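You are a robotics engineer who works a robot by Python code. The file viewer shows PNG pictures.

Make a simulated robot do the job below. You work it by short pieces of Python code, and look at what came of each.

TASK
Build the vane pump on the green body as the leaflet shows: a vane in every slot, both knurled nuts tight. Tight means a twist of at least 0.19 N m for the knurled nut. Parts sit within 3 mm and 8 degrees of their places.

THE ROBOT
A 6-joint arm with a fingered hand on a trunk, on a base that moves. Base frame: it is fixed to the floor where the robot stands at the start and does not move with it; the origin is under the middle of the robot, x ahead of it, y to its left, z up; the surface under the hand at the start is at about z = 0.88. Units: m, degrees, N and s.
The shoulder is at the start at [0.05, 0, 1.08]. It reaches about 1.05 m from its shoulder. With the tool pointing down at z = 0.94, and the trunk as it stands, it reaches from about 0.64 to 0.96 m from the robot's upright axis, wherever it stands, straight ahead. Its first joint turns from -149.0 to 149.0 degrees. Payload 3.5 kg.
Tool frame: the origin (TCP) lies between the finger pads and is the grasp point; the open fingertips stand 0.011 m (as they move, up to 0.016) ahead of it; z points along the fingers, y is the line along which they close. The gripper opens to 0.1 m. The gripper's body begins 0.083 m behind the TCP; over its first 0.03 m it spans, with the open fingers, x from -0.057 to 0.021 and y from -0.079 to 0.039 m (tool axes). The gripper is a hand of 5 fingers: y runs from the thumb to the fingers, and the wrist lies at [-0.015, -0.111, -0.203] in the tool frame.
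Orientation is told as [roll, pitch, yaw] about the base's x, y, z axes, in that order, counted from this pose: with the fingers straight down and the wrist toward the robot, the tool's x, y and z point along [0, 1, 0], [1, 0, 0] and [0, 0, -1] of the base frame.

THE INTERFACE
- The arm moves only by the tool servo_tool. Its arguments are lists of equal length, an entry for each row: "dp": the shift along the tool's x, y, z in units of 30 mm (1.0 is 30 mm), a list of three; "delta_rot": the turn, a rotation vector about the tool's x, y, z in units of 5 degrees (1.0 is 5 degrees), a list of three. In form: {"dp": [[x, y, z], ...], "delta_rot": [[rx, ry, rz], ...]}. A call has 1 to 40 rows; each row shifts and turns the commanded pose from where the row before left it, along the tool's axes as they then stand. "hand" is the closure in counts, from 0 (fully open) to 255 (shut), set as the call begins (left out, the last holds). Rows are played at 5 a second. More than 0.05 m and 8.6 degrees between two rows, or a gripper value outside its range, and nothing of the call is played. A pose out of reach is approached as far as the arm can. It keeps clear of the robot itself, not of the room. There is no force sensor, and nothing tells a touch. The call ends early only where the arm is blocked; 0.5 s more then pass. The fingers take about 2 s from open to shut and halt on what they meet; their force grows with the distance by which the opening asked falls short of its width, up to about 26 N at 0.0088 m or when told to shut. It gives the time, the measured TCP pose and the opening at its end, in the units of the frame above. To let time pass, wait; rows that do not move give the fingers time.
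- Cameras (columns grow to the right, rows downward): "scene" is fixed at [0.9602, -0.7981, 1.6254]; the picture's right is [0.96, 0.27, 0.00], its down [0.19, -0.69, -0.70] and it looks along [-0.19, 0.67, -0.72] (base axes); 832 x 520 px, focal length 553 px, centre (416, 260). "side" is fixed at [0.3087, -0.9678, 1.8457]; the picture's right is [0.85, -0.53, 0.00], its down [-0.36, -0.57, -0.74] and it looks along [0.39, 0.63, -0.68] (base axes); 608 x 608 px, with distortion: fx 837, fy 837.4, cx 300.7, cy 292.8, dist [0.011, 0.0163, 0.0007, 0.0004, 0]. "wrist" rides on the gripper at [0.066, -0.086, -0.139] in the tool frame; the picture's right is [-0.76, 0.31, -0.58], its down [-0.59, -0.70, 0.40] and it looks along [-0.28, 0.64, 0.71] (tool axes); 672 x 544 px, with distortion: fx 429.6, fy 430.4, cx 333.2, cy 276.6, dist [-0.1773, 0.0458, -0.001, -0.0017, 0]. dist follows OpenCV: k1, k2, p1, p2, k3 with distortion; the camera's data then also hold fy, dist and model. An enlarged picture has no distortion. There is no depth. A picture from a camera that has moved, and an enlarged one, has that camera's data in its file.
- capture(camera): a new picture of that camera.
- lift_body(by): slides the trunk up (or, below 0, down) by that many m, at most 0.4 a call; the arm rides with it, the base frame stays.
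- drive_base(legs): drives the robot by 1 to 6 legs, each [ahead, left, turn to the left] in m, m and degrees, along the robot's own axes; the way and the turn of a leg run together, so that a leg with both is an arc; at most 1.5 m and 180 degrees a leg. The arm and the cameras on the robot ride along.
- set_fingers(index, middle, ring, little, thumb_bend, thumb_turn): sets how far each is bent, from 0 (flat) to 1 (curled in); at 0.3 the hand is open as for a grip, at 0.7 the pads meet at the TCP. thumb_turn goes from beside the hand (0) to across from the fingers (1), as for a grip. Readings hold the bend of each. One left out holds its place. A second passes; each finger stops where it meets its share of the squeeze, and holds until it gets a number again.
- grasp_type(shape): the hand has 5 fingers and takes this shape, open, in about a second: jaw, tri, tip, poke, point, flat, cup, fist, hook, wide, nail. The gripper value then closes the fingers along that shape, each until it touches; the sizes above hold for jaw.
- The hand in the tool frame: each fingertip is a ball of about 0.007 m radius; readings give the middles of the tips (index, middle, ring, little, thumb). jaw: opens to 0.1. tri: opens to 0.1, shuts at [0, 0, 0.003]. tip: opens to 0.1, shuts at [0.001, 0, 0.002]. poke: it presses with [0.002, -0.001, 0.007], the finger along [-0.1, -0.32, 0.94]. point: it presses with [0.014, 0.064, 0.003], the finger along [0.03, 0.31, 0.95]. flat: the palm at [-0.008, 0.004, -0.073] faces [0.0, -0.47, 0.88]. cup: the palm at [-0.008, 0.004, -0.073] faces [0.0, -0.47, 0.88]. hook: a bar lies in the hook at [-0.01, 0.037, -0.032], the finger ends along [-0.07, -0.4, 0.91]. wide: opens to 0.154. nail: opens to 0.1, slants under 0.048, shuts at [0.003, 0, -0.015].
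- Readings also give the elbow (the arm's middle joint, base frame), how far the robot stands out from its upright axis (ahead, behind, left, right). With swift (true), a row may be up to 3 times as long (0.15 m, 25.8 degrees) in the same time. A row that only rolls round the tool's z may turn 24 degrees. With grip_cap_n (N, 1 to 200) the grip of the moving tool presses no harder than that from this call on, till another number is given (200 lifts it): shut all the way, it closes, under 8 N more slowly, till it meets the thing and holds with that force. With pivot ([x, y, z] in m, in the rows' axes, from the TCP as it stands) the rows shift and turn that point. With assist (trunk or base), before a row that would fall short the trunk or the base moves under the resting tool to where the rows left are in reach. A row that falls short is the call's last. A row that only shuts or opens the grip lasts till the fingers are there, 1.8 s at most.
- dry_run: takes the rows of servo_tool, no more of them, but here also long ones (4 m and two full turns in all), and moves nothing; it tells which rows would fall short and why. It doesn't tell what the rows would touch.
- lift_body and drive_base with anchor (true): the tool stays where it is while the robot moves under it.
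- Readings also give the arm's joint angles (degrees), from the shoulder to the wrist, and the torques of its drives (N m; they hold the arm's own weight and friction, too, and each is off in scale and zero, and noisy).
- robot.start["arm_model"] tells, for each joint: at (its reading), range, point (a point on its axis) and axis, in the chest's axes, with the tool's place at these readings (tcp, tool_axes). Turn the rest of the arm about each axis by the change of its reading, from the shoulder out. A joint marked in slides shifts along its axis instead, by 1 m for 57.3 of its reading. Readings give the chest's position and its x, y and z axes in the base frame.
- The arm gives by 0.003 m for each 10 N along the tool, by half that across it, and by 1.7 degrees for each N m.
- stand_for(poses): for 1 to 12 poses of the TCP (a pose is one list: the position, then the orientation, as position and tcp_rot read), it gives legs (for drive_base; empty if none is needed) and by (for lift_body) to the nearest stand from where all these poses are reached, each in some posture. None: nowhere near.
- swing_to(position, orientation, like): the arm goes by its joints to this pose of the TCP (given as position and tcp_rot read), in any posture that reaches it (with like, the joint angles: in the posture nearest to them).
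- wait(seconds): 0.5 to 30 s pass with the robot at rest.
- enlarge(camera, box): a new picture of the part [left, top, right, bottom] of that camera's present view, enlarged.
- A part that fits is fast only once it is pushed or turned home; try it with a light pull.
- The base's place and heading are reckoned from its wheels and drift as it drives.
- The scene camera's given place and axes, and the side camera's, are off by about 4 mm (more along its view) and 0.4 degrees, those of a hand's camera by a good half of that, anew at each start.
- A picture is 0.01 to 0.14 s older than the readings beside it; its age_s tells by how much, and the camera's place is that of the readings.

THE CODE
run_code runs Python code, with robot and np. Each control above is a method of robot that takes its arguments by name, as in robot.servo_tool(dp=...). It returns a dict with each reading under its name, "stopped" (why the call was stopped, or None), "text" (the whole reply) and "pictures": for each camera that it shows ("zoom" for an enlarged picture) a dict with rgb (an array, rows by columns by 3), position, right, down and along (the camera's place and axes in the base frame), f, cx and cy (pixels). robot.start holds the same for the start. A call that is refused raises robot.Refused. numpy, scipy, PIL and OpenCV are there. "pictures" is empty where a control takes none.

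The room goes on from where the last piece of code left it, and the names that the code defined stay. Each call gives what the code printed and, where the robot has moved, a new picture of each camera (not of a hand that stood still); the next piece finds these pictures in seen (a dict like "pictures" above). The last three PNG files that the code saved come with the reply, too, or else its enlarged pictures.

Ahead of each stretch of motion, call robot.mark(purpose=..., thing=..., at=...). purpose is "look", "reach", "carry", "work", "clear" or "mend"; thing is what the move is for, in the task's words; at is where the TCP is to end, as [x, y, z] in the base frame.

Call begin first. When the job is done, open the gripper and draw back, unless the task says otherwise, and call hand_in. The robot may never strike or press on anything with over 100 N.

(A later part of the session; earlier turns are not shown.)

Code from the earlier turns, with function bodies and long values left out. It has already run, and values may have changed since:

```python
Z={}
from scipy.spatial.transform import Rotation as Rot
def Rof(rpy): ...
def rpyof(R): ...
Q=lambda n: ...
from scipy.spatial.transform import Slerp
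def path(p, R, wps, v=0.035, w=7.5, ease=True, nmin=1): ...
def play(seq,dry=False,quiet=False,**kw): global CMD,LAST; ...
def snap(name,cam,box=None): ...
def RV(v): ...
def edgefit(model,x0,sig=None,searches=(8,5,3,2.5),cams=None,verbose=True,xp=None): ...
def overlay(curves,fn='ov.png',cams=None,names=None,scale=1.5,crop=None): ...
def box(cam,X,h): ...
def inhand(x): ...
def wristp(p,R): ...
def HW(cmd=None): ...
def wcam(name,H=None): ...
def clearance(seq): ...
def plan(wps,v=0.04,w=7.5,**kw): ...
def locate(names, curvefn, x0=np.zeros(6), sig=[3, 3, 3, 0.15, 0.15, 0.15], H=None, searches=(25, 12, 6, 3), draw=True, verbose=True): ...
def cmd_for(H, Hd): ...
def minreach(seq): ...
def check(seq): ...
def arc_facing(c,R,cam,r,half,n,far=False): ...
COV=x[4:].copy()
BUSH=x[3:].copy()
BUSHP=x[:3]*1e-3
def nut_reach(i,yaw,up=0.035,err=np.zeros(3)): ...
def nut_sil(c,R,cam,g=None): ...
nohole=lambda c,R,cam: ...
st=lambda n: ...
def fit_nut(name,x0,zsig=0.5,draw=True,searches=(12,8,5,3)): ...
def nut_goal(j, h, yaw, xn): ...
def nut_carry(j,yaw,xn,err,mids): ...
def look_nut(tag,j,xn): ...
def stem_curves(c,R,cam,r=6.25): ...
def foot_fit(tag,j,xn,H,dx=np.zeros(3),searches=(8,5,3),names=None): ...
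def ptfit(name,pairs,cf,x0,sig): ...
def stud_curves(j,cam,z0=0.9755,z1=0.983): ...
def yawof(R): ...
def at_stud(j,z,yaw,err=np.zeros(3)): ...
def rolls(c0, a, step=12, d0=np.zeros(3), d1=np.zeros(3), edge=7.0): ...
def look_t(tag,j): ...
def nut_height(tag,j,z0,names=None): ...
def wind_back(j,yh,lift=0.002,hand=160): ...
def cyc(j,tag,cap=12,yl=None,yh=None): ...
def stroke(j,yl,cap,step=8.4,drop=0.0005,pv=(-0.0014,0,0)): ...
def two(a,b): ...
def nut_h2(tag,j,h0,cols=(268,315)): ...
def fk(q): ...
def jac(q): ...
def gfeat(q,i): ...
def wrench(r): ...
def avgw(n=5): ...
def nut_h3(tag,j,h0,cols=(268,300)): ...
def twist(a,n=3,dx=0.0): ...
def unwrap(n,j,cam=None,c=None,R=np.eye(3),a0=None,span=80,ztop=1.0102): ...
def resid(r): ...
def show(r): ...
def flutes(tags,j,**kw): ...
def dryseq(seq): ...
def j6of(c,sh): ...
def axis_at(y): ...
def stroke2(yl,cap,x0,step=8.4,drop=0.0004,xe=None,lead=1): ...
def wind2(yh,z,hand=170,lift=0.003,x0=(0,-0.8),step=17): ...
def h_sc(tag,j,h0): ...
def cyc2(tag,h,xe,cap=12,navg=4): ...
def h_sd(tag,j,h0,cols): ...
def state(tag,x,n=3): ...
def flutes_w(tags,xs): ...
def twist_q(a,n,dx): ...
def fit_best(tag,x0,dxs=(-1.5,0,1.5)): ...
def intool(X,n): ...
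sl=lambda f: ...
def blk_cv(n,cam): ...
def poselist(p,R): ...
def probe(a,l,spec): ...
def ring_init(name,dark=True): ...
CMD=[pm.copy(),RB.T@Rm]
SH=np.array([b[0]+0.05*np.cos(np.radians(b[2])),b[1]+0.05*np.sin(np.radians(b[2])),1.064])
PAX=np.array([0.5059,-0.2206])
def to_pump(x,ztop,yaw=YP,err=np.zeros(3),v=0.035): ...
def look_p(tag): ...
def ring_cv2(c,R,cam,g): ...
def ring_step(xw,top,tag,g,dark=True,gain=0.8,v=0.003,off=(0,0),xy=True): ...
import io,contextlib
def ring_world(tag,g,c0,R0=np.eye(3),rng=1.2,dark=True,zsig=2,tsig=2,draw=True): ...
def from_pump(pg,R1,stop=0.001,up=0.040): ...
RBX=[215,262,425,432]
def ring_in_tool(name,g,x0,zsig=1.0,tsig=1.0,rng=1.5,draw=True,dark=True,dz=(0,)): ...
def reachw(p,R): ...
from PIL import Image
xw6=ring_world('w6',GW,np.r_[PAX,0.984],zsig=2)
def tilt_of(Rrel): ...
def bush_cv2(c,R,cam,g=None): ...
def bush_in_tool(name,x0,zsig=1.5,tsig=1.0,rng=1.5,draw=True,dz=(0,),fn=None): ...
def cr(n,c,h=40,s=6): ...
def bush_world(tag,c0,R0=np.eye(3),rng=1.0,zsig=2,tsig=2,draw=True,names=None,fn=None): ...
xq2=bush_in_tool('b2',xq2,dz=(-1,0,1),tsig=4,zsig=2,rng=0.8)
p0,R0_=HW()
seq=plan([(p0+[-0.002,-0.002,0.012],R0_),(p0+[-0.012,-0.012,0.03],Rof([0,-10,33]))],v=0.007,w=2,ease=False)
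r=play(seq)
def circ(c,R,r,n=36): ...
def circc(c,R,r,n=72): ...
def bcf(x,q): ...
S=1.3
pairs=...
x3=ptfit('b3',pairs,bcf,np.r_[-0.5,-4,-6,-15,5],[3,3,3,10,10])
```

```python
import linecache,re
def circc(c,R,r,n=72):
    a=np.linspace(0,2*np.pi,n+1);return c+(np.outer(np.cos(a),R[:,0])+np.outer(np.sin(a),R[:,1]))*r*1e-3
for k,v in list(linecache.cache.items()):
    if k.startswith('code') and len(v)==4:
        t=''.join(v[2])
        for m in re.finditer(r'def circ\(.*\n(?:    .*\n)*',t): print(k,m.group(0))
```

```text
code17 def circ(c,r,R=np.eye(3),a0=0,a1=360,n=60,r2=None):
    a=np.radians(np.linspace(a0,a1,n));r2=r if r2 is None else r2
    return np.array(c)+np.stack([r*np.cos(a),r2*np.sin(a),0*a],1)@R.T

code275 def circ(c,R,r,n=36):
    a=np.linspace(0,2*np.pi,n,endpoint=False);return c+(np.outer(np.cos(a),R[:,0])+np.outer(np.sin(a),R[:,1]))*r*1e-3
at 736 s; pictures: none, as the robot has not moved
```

```python
def circ(c,r,R=np.eye(3),a0=0,a1=360,n=60,r2=None):
    a=np.radians(np.linspace(a0,a1,n));r2=r if r2 is None else r2
    return np.array(c)+np.stack([r*np.cos(a),r2*np.sin(a),0*a],1)@R.T
xq3=bush_in_tool('b3',x3,tsig=3,zsig=2,rng=0.6)
snap('b3sc','scene',box('scene',HW()[0],70));snap('b3sd','side',box('side',HW()[0],51))
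Image.fromarray(np.hstack([np.array(Image.fromarray(Z[n]['rgb']).resize((int(Z[n]['rgb'].shape[1]*600/Z[n]['rgb'].shape[0]),600))) for n in['b3sc','b3sd']])).save('a.png')
```

```text
fit [  0.67  -4.91  -6.52 -12.57  -3.89] n 106 of 140 medabs 0.65 sd [0.09 0.12 0.19 0.18 0.16]
fit [  0.49  -4.47  -6.6  -11.45  -3.37] n 111 of 140 medabs 0.79 sd [0.1  0.12 0.2  0.17 0.17]
fit [  0.48  -4.45  -6.58 -11.42  -3.38] n 110 of 140 medabs 0.79 sd [0.1  0.12 0.2  0.17 0.17]
at 736 s; pictures: ov.png, a.png
```

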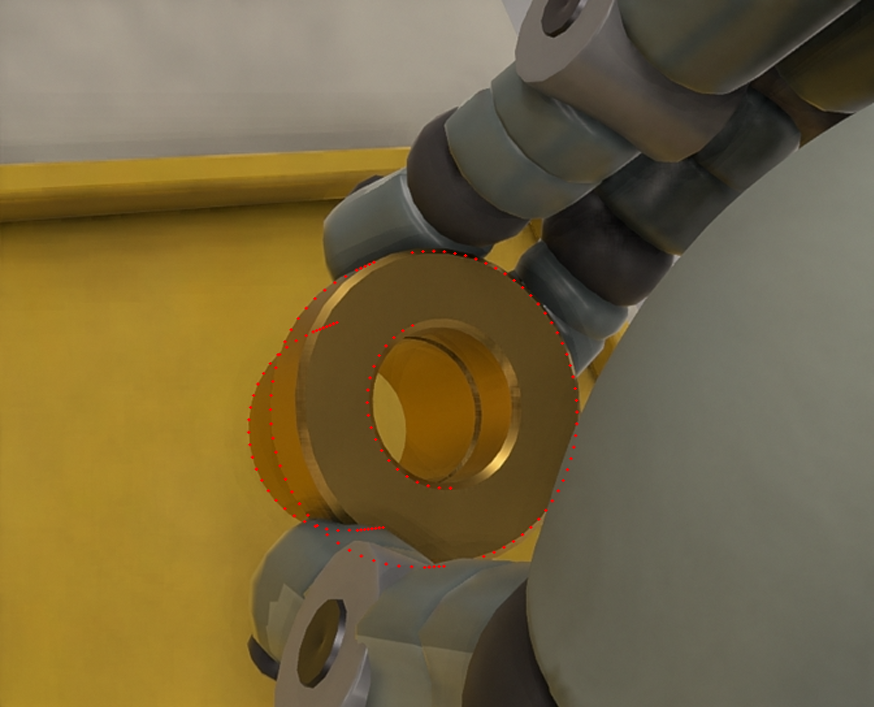

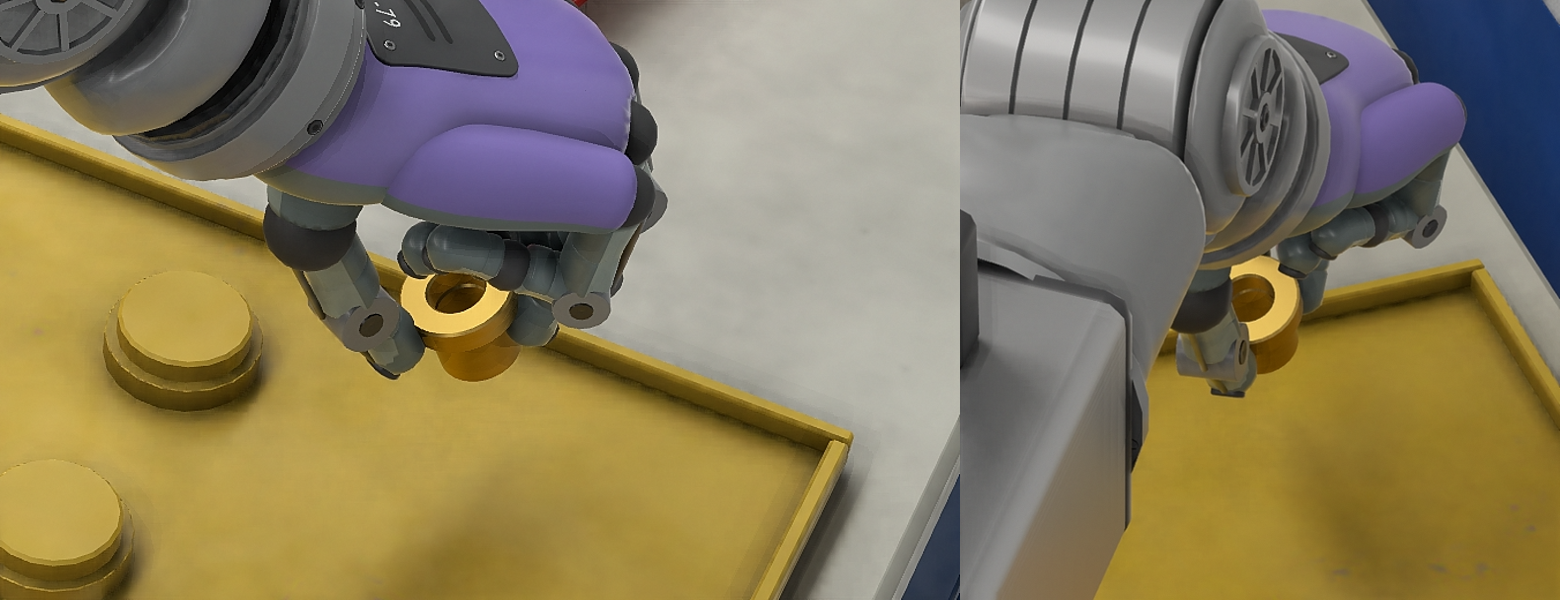

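```python
RAYW=np.array([-0.37,0.49,0.79])
xb=xq3.copy();xb[:3]+=RAYW*2.0
def upright(x,yaw):
    R=Rof([0,0,yaw]);u=R@inhand(x)[1][:,2];a=np.cross(u,[0,0,1.]);s=np.linalg.norm(a)
    return Rot.from_rotvec(a/s*np.arcsin(s)).as_matrix()@R
R1=upright(xb,-2);print(rpyof(R1),R1@inhand(xb)[1][:,2])
p0,R0_=HW();sl=lambda f:Slerp([0,1],Rot.from_matrix([R0_,R1]))([f]).as_matrix()[0]
p=np.r_[PAX,1.031]-R1@(xb[:3]*1e-3)-np.array([-0.8,-0.3,1.0])*1e-3
wps=[(p0+[-0.04,-0.04,0.025],sl(.12)),(np.array([0.755,-0.25,1.01]),sl(.55)),(np.array([0.62,-0.29,p[2]+0.016]),sl(.9)),(p+[0.025,-0.018,0.014],R1),(p+[0.003,-0.002,0.006],R1),(p,R1)]
seq=plan(wps,v=0.03);seq+=[seq[-1]];check(seq);print(len(seq),clearance(seq),minreach(seq));assert clearance(seq)[0]>0.025
robot.mark(purpose="carry",thing="brass bush",at=[float(v) for v in p])
r=play(seq);show(r)
def look_b(tag,z=1.005):
    X=np.r_[PAX,z];snap(tag,'wrist',RBX);snap(tag+'sc','scene',box('scene',X,70));snap(tag+'sd','side',box('side',X,51))
look_b('b4');xq4=bush_in_tool('b4',xq3,tsig=3,zsig=2,rng=0.8)
import shutil;shutil.copy('ov.png','a.png')
H=HW();xw=bush_world('b4',np.r_[PAX,1.031],H[1]@inhand(xq4)[1],tsig=3)
```

```text
[ 3.9494 12.5628 -1.5651] [-0. -0.  1.]
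21 (np.float64(0.05600400846119043), (9, 0)) 0.5279218738528393
t 741.1 pos [ 0.5178 -0.2151  1.023 ] rot [3.7, 12.3, -2.4] err mm [ 1.  -0.8 -2. ] deg [-0.4  -0.36  0.29] w 0.0172 stop None
741.1 res [ 0.08 -1.54  0.24 -0.04  0.    0.05] F [0.6 1.4 2.4] M [-0.   -0.04  0.08] [ 9.2 14.4  3.9] [-7.6 12.1  2.5] [  0.3 -21.9   2.9]
fit [  1.16  -5.17  -7.   -14.    -2.59] n 100 of 140 medabs 0.45 sd [0.08 0.12 0.18 0.17 0.16]
fit [  1.2   -5.19  -7.12 -13.95  -2.54] n 101 of 140 medabs 0.60 sd [0.08 0.13 0.19 0.18 0.17]
fit [  1.02  -4.48  -6.64 -12.78  -2.53] n 106 of 140 medabs 0.90 sd [0.1  0.13 0.2  0.17 0.19]
fit [ 507.   -222.23 1032.06    2.86   -1.58] n 176 of 280 medabs 0.42 sd [0.05 0.1  0.1  0.21 0.19]
fit [ 507.01 -222.21 1032.03    2.84   -1.57] n 176 of 280 medabs 0.46 sd [0.05 0.1  0.1  0.2  0.19]
top vs axis [ 1.1  -1.63] top 1032.06 tilt [ 2.9 -1.6] tip vs axis [ 1.82 -0.34] tip z 1006.1
at 741 s; pictures: scene, wrist, side, a.png, ov.png
```

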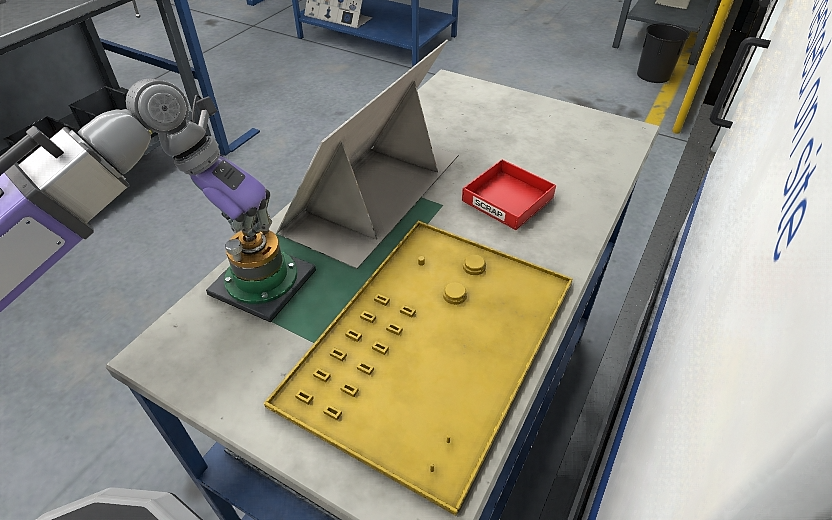

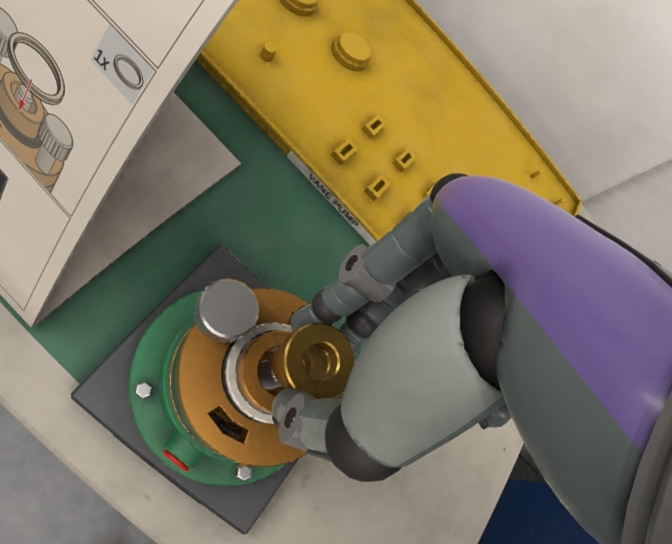

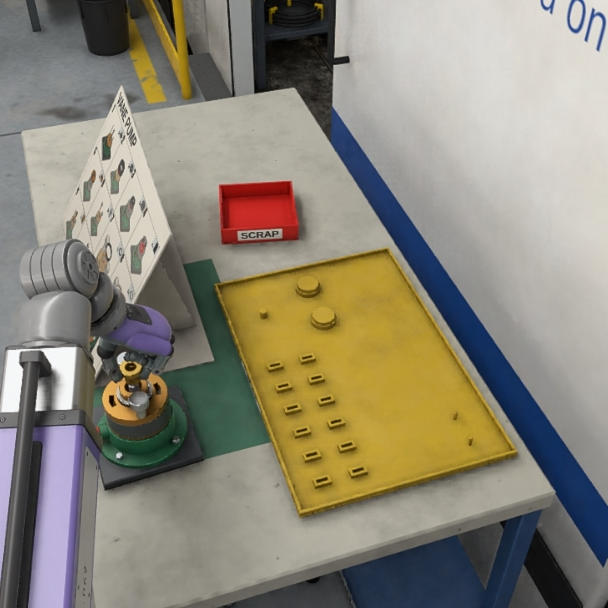

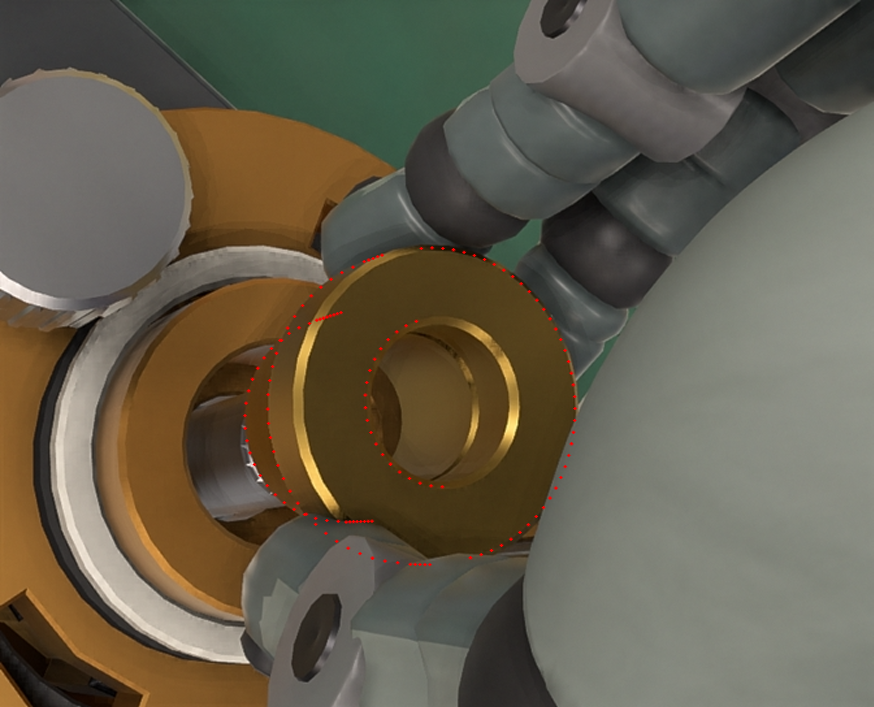

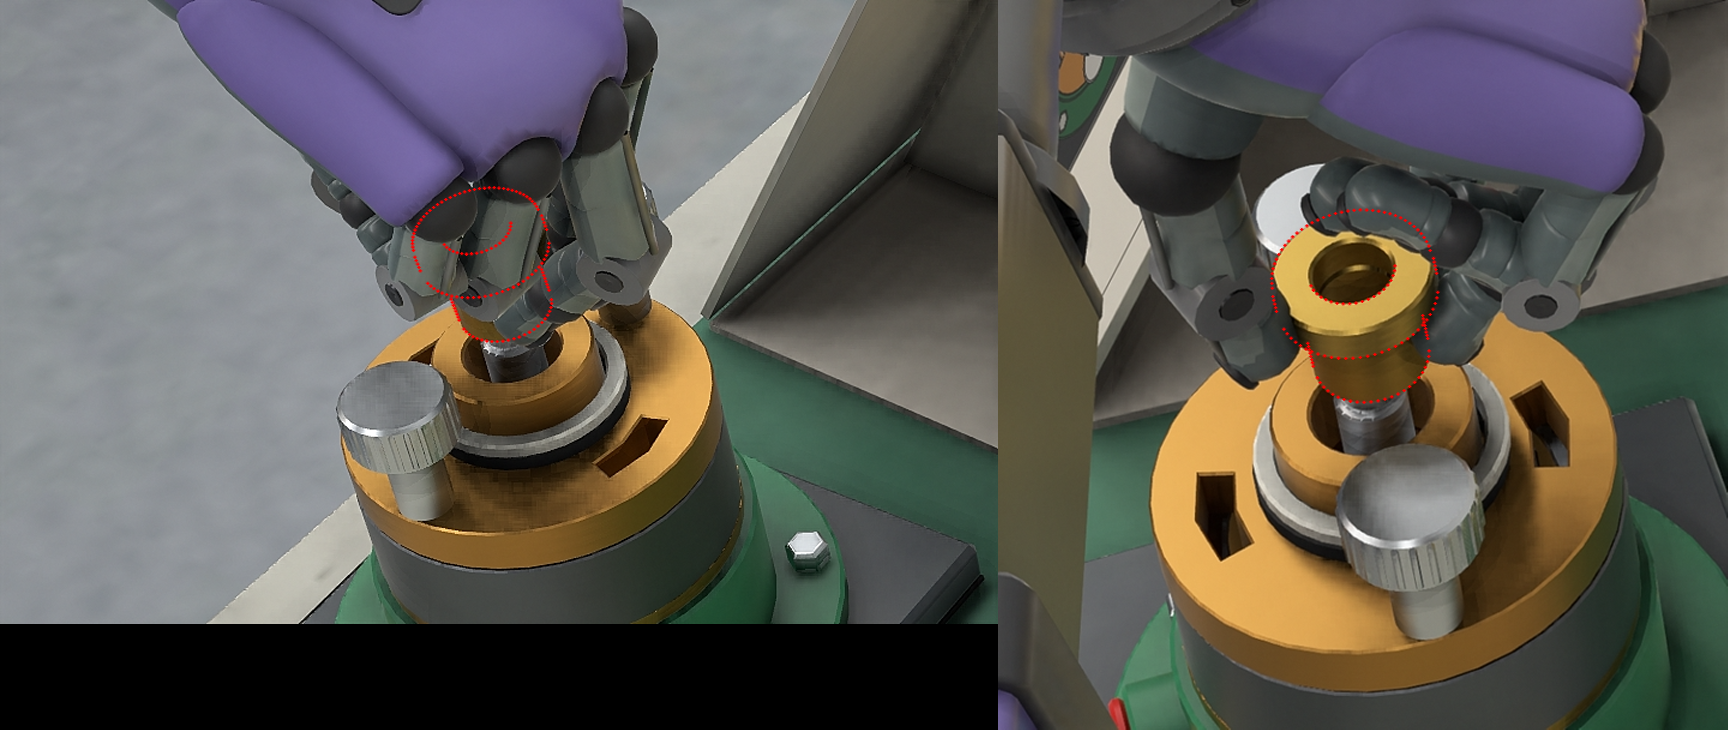

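```python
H=HW();u=H[1]@inhand(xq4)[1][:,2];print('tilt from hand cam',np.degrees([-u[1],u[0]]))
snap('b4w','wrist',[130,230,430,473]);snap('b4z','wrist',[215,300,365,421]);snap('b4sd2','side',box('side',np.r_[PAX,1.012],40))
```

```text
tilt from hand cam [ 1.2239 -1.4677]
at 741 s; pictures: 1431_zoom.png, 1432_zoom.png, 1433_zoom.png
```

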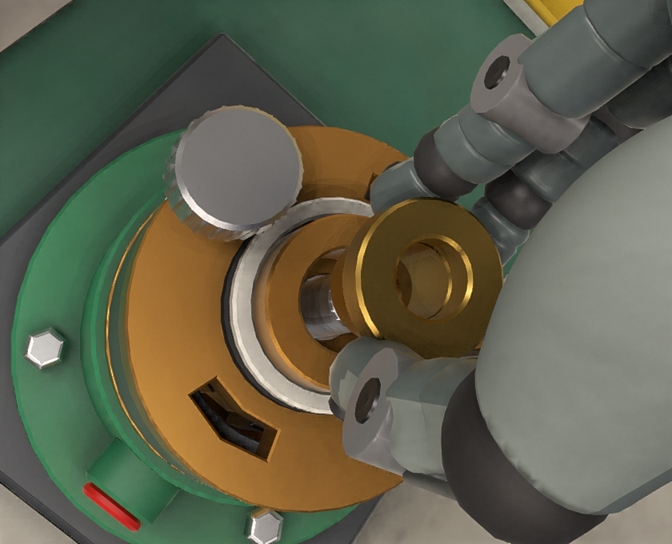

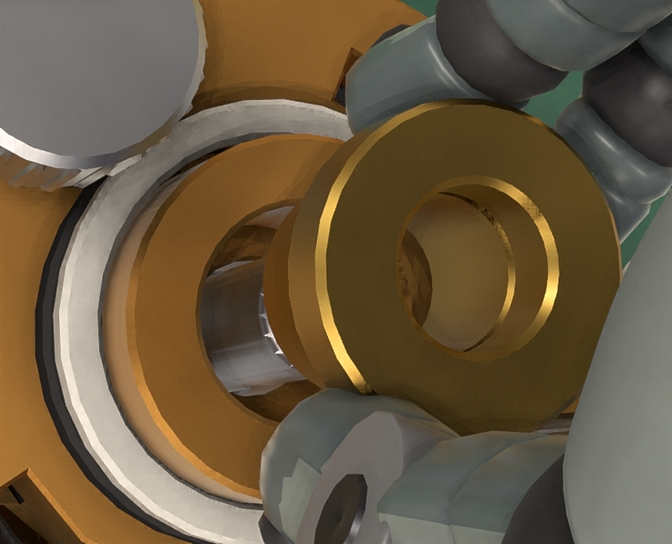

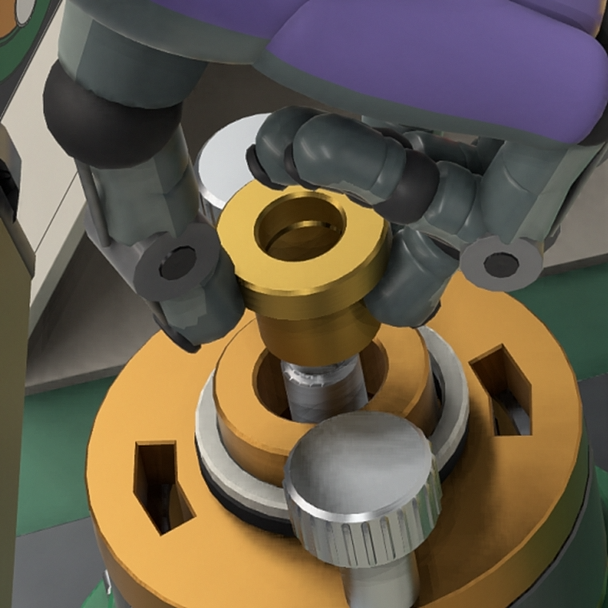

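```python
print(COV)
HUBC=np.array([0.50575,-0.2205,0.975])
def pump_cv(n,cam):
    I=np.eye(3);Rp,T,Rh,Hh,Rb,rh,dh=COV;up=np.array([0,0,1e-3])
    o=[arc_facing(HUBC+up*(Hh-.6),I,cam,Rh,75,40),arc_facing(HUBC+up*Hh,I,cam,Rb+.3,70,30),arc_facing(xw6[:3]*1e-3-up*3.5,I,cam,24.0,60,30),arc_facing(HUBC-up*.5,I,cam,Rp,70,30)]
    return o
def joint_b(tag,xw0,he0=np.zeros(6),sc=True):
    nw=tag+'w';H=HW(Z[nw]['cmd'])
    he,Hl=locate([nw],pump_cv,x0=he0,sig=[2,2,1.5,.3,.3,.3],searches=(10,6,3,2.5));shutil.copy('ov.png','a.png')
    cams={tag:wcam(tag,Hl),tag+'sd':Q(tag+'sd')}
    def m(x):
        g=np.array(BUSH)*[1+x[5]/100,1,1+x[5]/100,1+x[5]/100,1]
        return [(n,cv) for n in cams for cv in bush_cv2(x[:3]*1e-3,RV([x[3],x[4],0]),cams[n],g)]
    out=[];x0=np.r_[xw0[:5],0]
    for d in[(0,0,0),(1,0,0),(-1,0,0),(0,1,0),(0,-1,0),(0,0,1),(0,0,-1),(0,1,-1),(0,-1,1)]:
        s=io.StringIO()
        with contextlib.redirect_stdout(s): x=edgefit(m,x0+np.r_[d,0,0,0],sig=[3,3,3,3,3,1],cams=cams,searches=(7,4,3),xp=x0)
        t=s.getvalue();n=int(t.split(' n ')[1].split()[0]);med=float(t.split('medabs ')[1].split()[0]);out.append((n/(0.4+med),t,x))
    out.sort(key=lambda a:-a[0]);x=out[0][2]
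    for o in out[:2]: print(o[1].strip())
    overlay(m(x),'ov.png',cams=cams,scale=1.2)
    R=RV([x[3],x[4],0]);tip=x[:3]-26*R[:,2]
    print('top vs hub',np.round(x[:2]-HUBC[:2]*1e3,2),'top %.2f'%x[2],'tilt',np.round(x[3:5],1),'tip vs hub',np.round(tip[:2]-HUBC[:2]*1e3,2),'tip z %.1f'%tip[2],'in tool',np.round(Hl[1].T@(x[:3]-Hl[0]*1e3),2));return x,he,Hl
xj,he,Hl=joint_b('b4',np.r_[xw[:3],1.5,-1.5])
```

```text
[43.6956 12.268  18.9228 17.8428 11.305   3.5798 37.4251]
fit [ 1.04 -2.44 -0.89  0.21 -0.08  0.03] n 115 of 130 medabs 0.43 sd [0.21 0.18 0.52 0.23 0.25 0.3 ]
fit [ 507.03 -222.09 1031.89    2.82   -1.45    0.26] n 204 of 280 medabs 0.45 sd [0.04 0.03 0.05 0.14 0.15 0.17]
fit [ 507.07 -221.85 1031.72    2.17   -1.55    0.79] n 217 of 280 medabs 0.56 sd [0.04 0.03 0.05 0.16 0.14 0.15]
top vs hub [ 1.28 -1.59] top 1031.89 tilt [ 2.8 -1.4] tip vs hub [ 1.93 -0.31] tip z 1005.9 in tool [ 0.77 -5.24 -7.44]
at 741 s; pictures: a.png, ov.png
```

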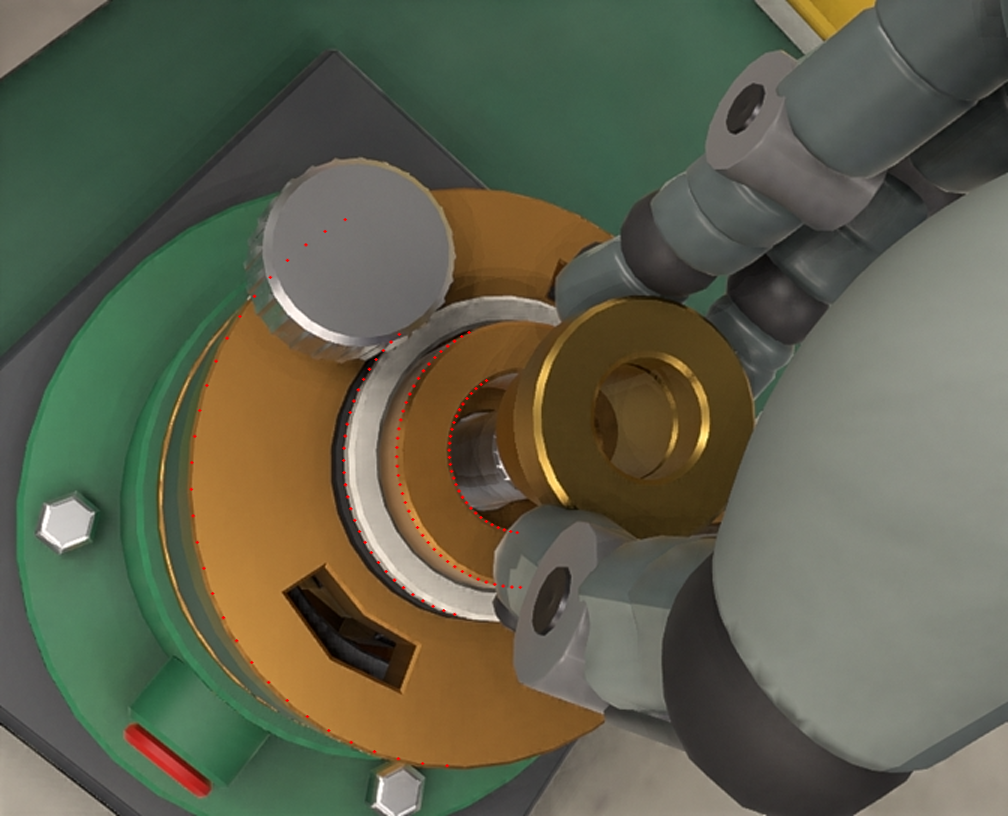

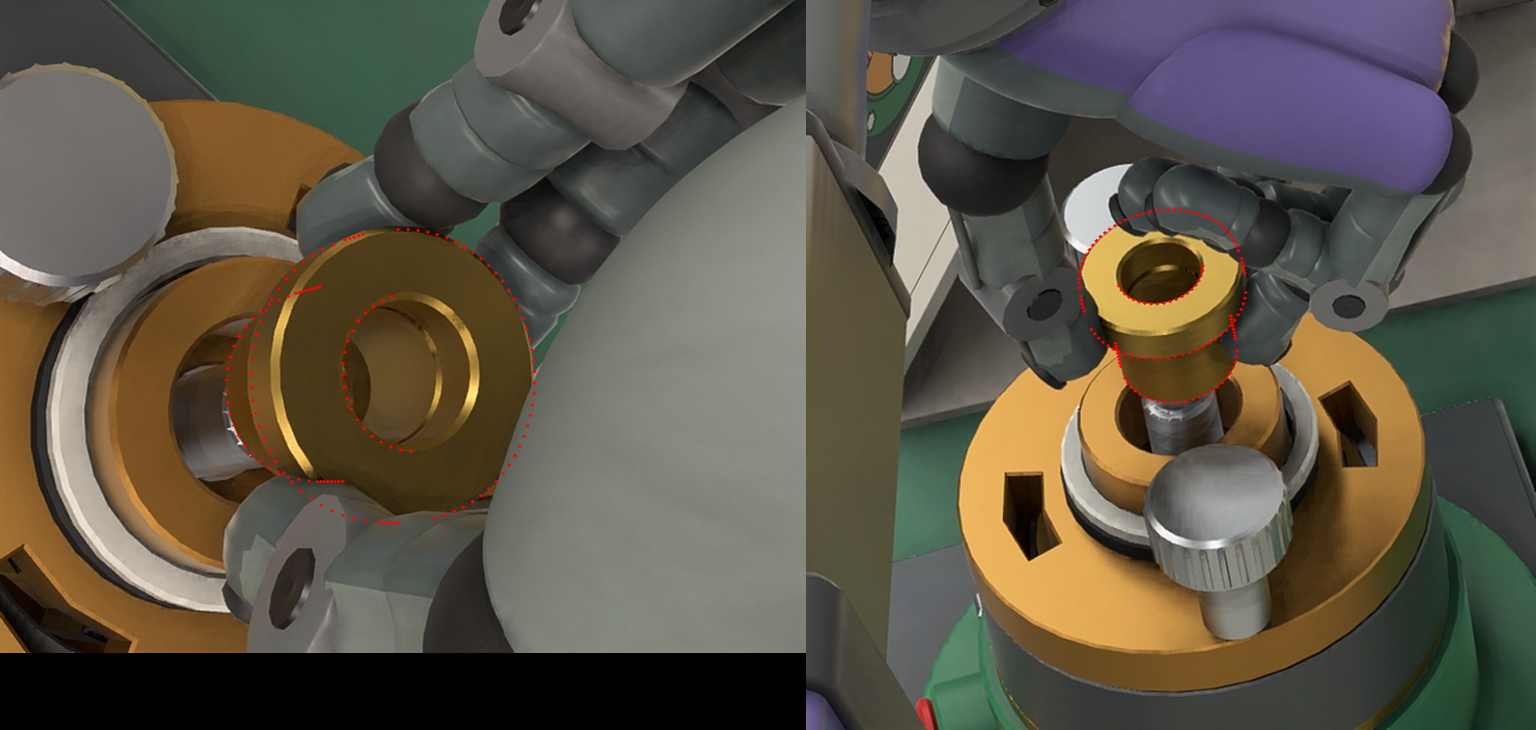

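```python
def bush_step(xj,Hl,tipz,gain=0.8,tg=0.8,v=0.002,tilt=None):
    R=RV([xj[3],xj[4],0]);tip=(xj[:3]-26*R[:,2])*1e-3
    t=xj[3:5] if tilt is None else np.array(tilt)
    dR=RV(np.r_[-t*tg,0]);tn=np.r_[tip[:2]+gain*(HUBC[:2]+[0.00007,-0.00005]-tip[:2]),tipz*1e-3]
    Hd=(tn+dR@(Hl[0]-tip),dR@Hl[1]);c=cmd_for(Hl,Hd)
    seq=path(CMD[0],CMD[1],[c],v=v,w=1.0,ease=False);r=play(seq);show(r)
    Rn=dR@R;return np.r_[tn*1e3+26*Rn[:,2],np.degrees([-Rn[1,2],Rn[0,2]])]
def look_b(tag,z=1.005):
    X=np.r_[PAX,z];snap(tag,'wrist',RBX);snap(tag+'w','wrist',[130,230,430,473]);snap(tag+'sc','scene',box('scene',X,70));snap(tag+'sd','side',box('side',X,51))
robot.mark(purpose="carry",thing="brass bush",at=[0.511,-0.2206,1.005])
xp_=bush_step(xj,Hl,1000.5,tilt=[2.3,-1.5],tg=0.95,gain=0.85)
look_b('b5');xj,he,Hl=joint_b('b5',xp_,he)
```

```text
t 742.2 pos [ 0.5156 -0.2118  1.0174] rot [1.6, 14.0, -2.9] err mm [-0.1  1.6 -2.1] deg [-0.2  -0.02  0.29] w 0.0165 stop None
742.2 res [ 0.17 -1.73  0.69  0.05  0.07 -0.05] F [1.  1.7 2.5] M [ 0.03 -0.08 -0.02] [ 9.2 14.4  3.9] [-8.7 11.8  3.9] [  0.3 -21.9   2.9]
fit [ 0.77 -1.52  0.29 -0.24  0.12  0.  ] n 89 of 130 medabs 0.53 sd [0.2  0.21 0.59 0.25 0.26 0.3 ]
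fit [ 505.1  -220.27 1027.27    1.02   -2.47    0.61] n 191 of 280 medabs 0.71 sd [0.05 0.04 0.05 0.17 0.17 0.17]
fit [ 504.82 -220.63 1027.5     1.06    0.34   -0.03] n 176 of 280 medabs 0.64 sd [0.05 0.04 0.05 0.19 0.17 0.2 ]
top vs hub [-0.65  0.23] top 1027.27 tilt [ 1.  -2.5] tip vs hub [0.48 0.69] tip z 1001.3 in tool [ 0.35 -5.84 -6.89]
at 742 s; pictures: scene, wrist, side, a.png, ov.png
```

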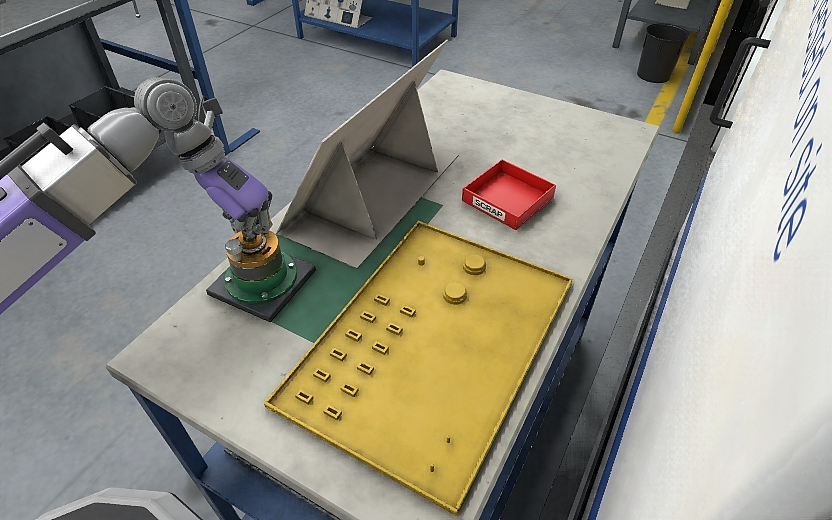

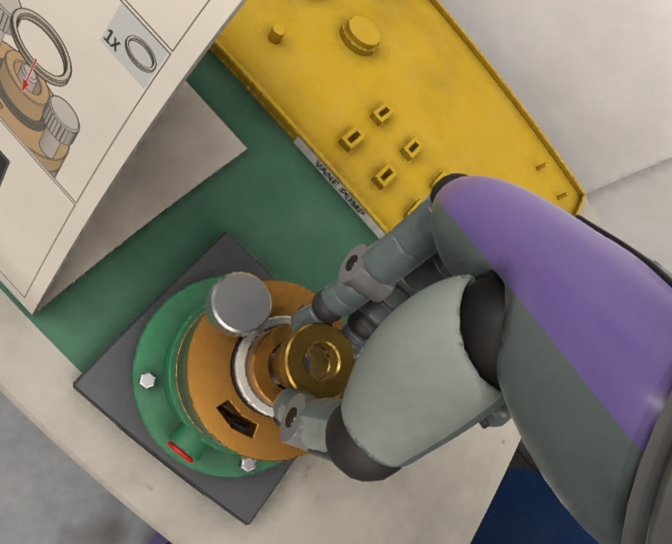

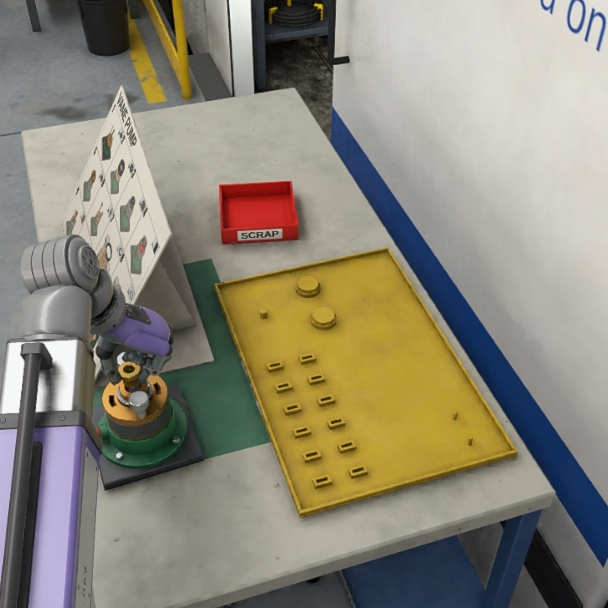

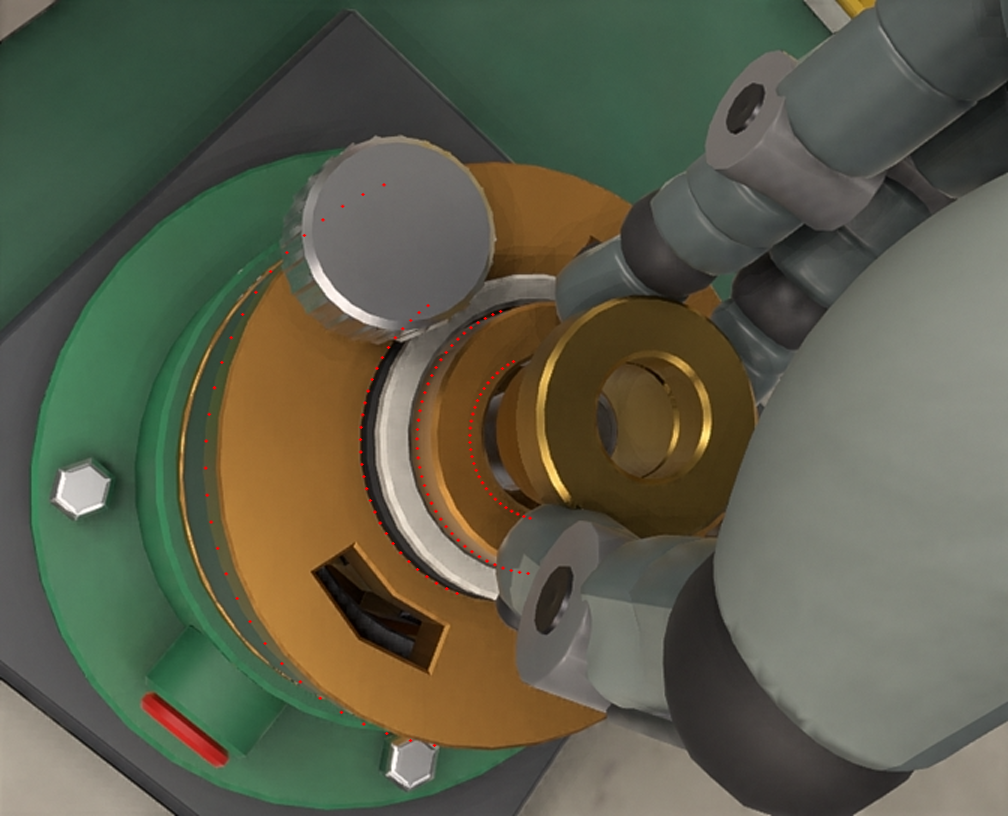

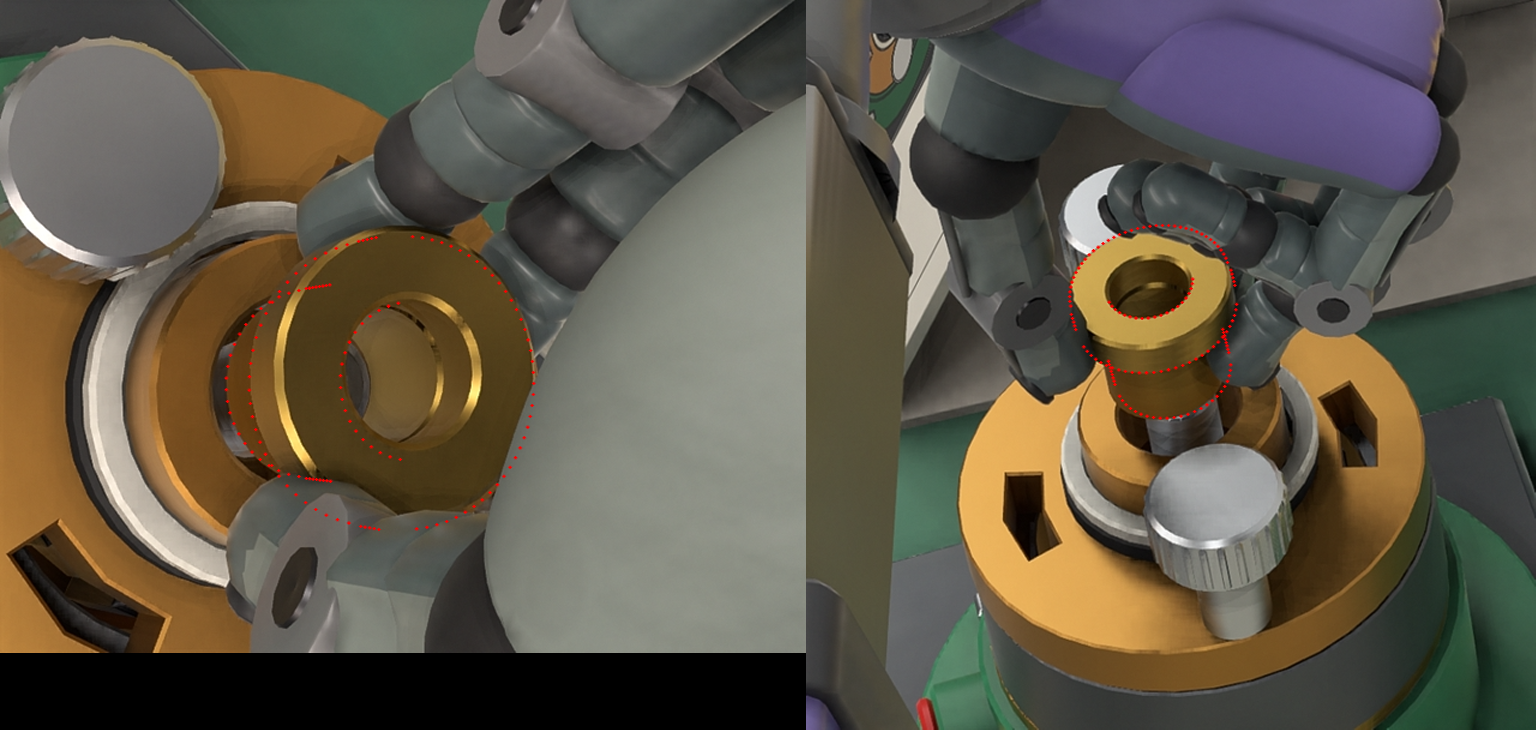

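```python
def loc_multi(nw,he0):
    out=[]
    for d in[(a,b,0) for a in(-2,0,2) for b in(-2,0,2)]+[(0,3.5,0),(0,-3.5,0)]:
        s=io.StringIO()
        with contextlib.redirect_stdout(s): he,Hl=locate([nw],pump_cv,x0=np.r_[np.array(he0[:3])+d,0,0,0],sig=[2,2,1.5,.3,.3,.3],searches=(6,4,3,2.5),draw=False)
        t=s.getvalue();n=int(t.split(' n ')[1].split()[0]);med=float(t.split('medabs ')[1].split()[0]);out.append((n/(0.4+med),t,he))
    out.sort(key=lambda a:-a[0])
    return locate([nw],pump_cv,x0=out[0][2],sig=[2,2,1.5,.3,.3,.3],searches=(3,2.5))
def joint_b(tag,xw0,he0=np.zeros(6),xt=None):
    he,Hl=loc_multi(tag+'w',he0);shutil.copy('ov.png','a.png')
    cams={tag:wcam(tag,Hl),tag+'sd':Q(tag+'sd')}
    if xt is not None:
        u=Hl[1]@inhand(xt)[1][:,2];xw0=np.r_[Hl[0]*1e3+Hl[1]@xt[:3],np.degrees([-u[1],u[0]])];print('start',np.round(xw0,2))
    def m(x):
        g=np.array(BUSH)*[1+x[5]/100,1,1+x[5]/100,1+x[5]/100,1]
        return [(n,cv) for n in cams for cv in bush_cv2(x[:3]*1e-3,RV([x[3],x[4],0]),cams[n],g)]
    out=[];x0=np.r_[xw0[:5],0]
    for d in[(0,0,0),(1,0,0),(-1,0,0),(0,1,0),(0,-1,0),(0,0,1),(0,0,-1),(0,1,-1),(0,-1,1)]:
        s=io.StringIO()
        with contextlib.redirect_stdout(s): x=edgefit(m,x0+np.r_[d,0,0,0],sig=[3,3,3,3,3,1],cams=cams,searches=(7,4,3),xp=x0)
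        t=s.getvalue();n=int(t.split(' n ')[1].split()[0]);med=float(t.split('medabs ')[1].split()[0]);out.append((n/(0.4+med),t,x))
    out.sort(key=lambda a:-a[0]);x=out[0][2]
    for o in out[:2]: print(o[1].strip())
    overlay(m(x),'ov.png',cams=cams,scale=1.2)
    R=RV([x[3],x[4],0]);tip=x[:3]-26*R[:,2]
    print('top vs hub',np.round(x[:2]-HUBC[:2]*1e3,2),'top %.2f'%x[2],'tilt',np.round(x[3:5],1),'tip vs hub',np.round(tip[:2]-HUBC[:2]*1e3,2),'tip z %.1f'%tip[2],'in tool',np.round(Hl[1].T@(x[:3]-Hl[0]*1e3),2));return x,he,Hl
xq5=bush_in_tool('b5',xq4,tsig=3,zsig=2,rng=0.8,draw=False)
xj,he,Hl=joint_b('b5',xp_,np.zeros(6),xt=xq5)
```

```text
fit [  0.89  -4.91  -7.03 -13.76  -1.75] n 98 of 140 medabs 0.41 sd [0.08 0.13 0.19 0.18 0.15]
fit [  0.91  -4.98  -7.09 -13.84  -1.76] n 92 of 140 medabs 0.42 sd [0.08 0.13 0.19 0.18 0.16]
fit [  0.91  -5.11  -7.21 -13.97  -1.64] n 104 of 140 medabs 0.58 sd [0.08 0.12 0.18 0.17 0.17]
fit [ 0.12 -0.87 -2.89  0.12  0.05  0.02] n 113 of 130 medabs 0.58 sd [0.17 0.18 0.51 0.24 0.25 0.3 ]
start [ 505.4  -219.16 1024.03    0.01    0.21]
fit [ 505.28 -218.71 1025.3     1.43    0.52   -0.6 ] n 229 of 280 medabs 0.57 sd [0.03 0.03 0.04 0.17 0.14 0.13]
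fit [ 505.11 -218.72 1025.24    0.03    0.32   -0.72] n 226 of 280 medabs 0.61 sd [0.04 0.03 0.05 0.14 0.14 0.13]
top vs hub [-0.47  1.79] top 1025.30 tilt [1.4 0.5] tip vs hub [-0.7   2.43] tip z 999.3 in tool [ 1.38 -5.35 -8.21]
at 742 s; pictures: a.png, ov.png
```

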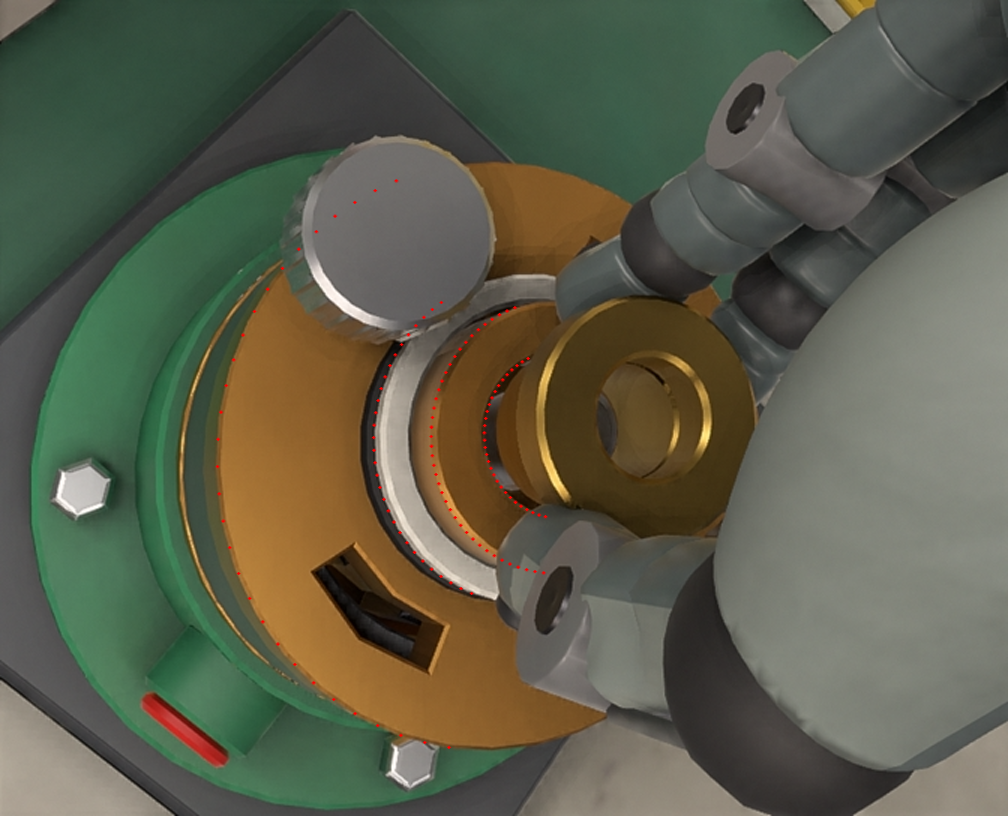

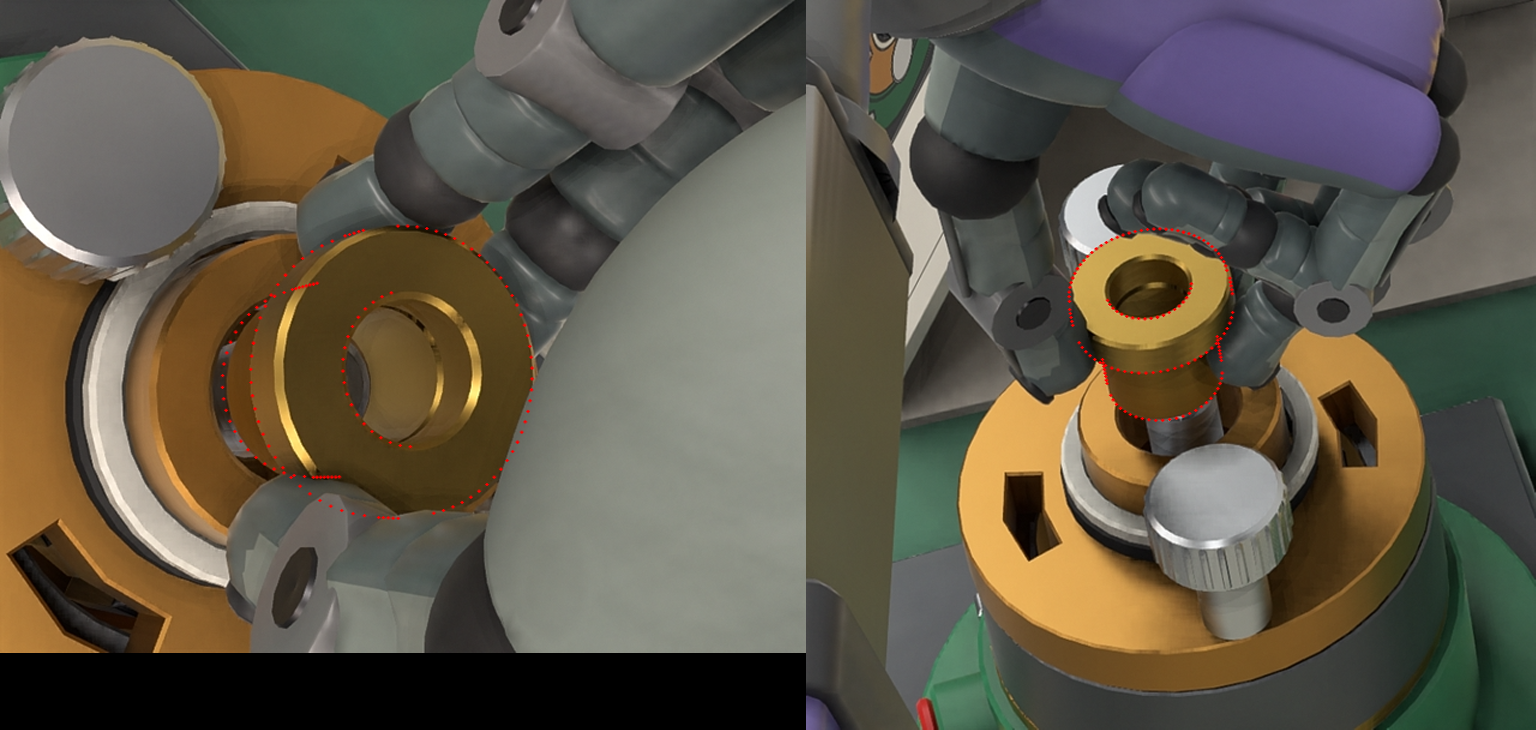

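```python
d1=np.array([0.4,-1.5,0.0])*1e-3
seq=[(CMD[0]+d1,CMD[1]),(CMD[0]+d1+[0,0,-0.001],CMD[1])];seq+=path(*seq[-1],[(CMD[0]+d1+[0,0,-0.0055],CMD[1])],v=0.0015,ease=False)
r=play(seq);show(r)
look_b('b6');xq6=bush_in_tool('b6',xq5,tsig=3,zsig=2,rng=0.8,draw=False)
xj,he,Hl=joint_b('b6',xp_,np.zeros(6),xt=xq6)
```

```text
t 743.6 pos [ 0.5153 -0.2131  1.0108] rot [1.5, 13.9, -2.9] err mm [-0.8  1.8 -3.2] deg [-0.3  -0.12  0.31] w 0.0174 stop None
743.6 res [-0.54 -2.04  0.    0.01 -0.04  0.  ] F [0.7 1.1 3.1] M [-0.03 -0.07  0.06] [ 9.2 14.4  3.9] [-8.7 11.8  3.9] [ -1.  -21.1   3.1]
fit [  0.36  -4.71  -7.66 -13.63  -0.43] n 101 of 140 medabs 0.56 sd [0.08 0.12 0.19 0.16 0.16]
fit [  0.76  -5.39  -9.04 -11.35   1.28] n 105 of 140 medabs 0.62 sd [0.08 0.11 0.18 0.18 0.22]
fit [  0.36  -4.76  -7.71 -13.67  -0.35] n 102 of 140 medabs 0.61 sd [0.08 0.12 0.19 0.16 0.17]
fit [-0.29 -1.35 -2.08  0.09  0.04  0.02] n 116 of 130 medabs 0.64 sd [0.16 0.17 0.51 0.24 0.25 0.3 ]
start [ 505.75 -221.7  1019.88    1.28    0.28]
fit [ 505.88 -221.59 1020.76    2.06    1.09   -0.6 ] n 236 of 280 medabs 0.69 sd [0.03 0.03 0.05 0.14 0.13 0.15]
fit [ 505.82 -221.41 1020.45    1.32    0.86   -0.75] n 231 of 280 medabs 0.70 sd [0.04 0.03 0.05 0.15 0.14 0.14]
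top vs hub [ 0.13 -1.09] top 1020.76 tilt [2.1 1.1] tip vs hub [-0.37 -0.16] tip z 994.8 in tool [ 0.49 -4.8  -8.53]
at 744 s; pictures: scene, wrist, side, a.png, ov.png
```

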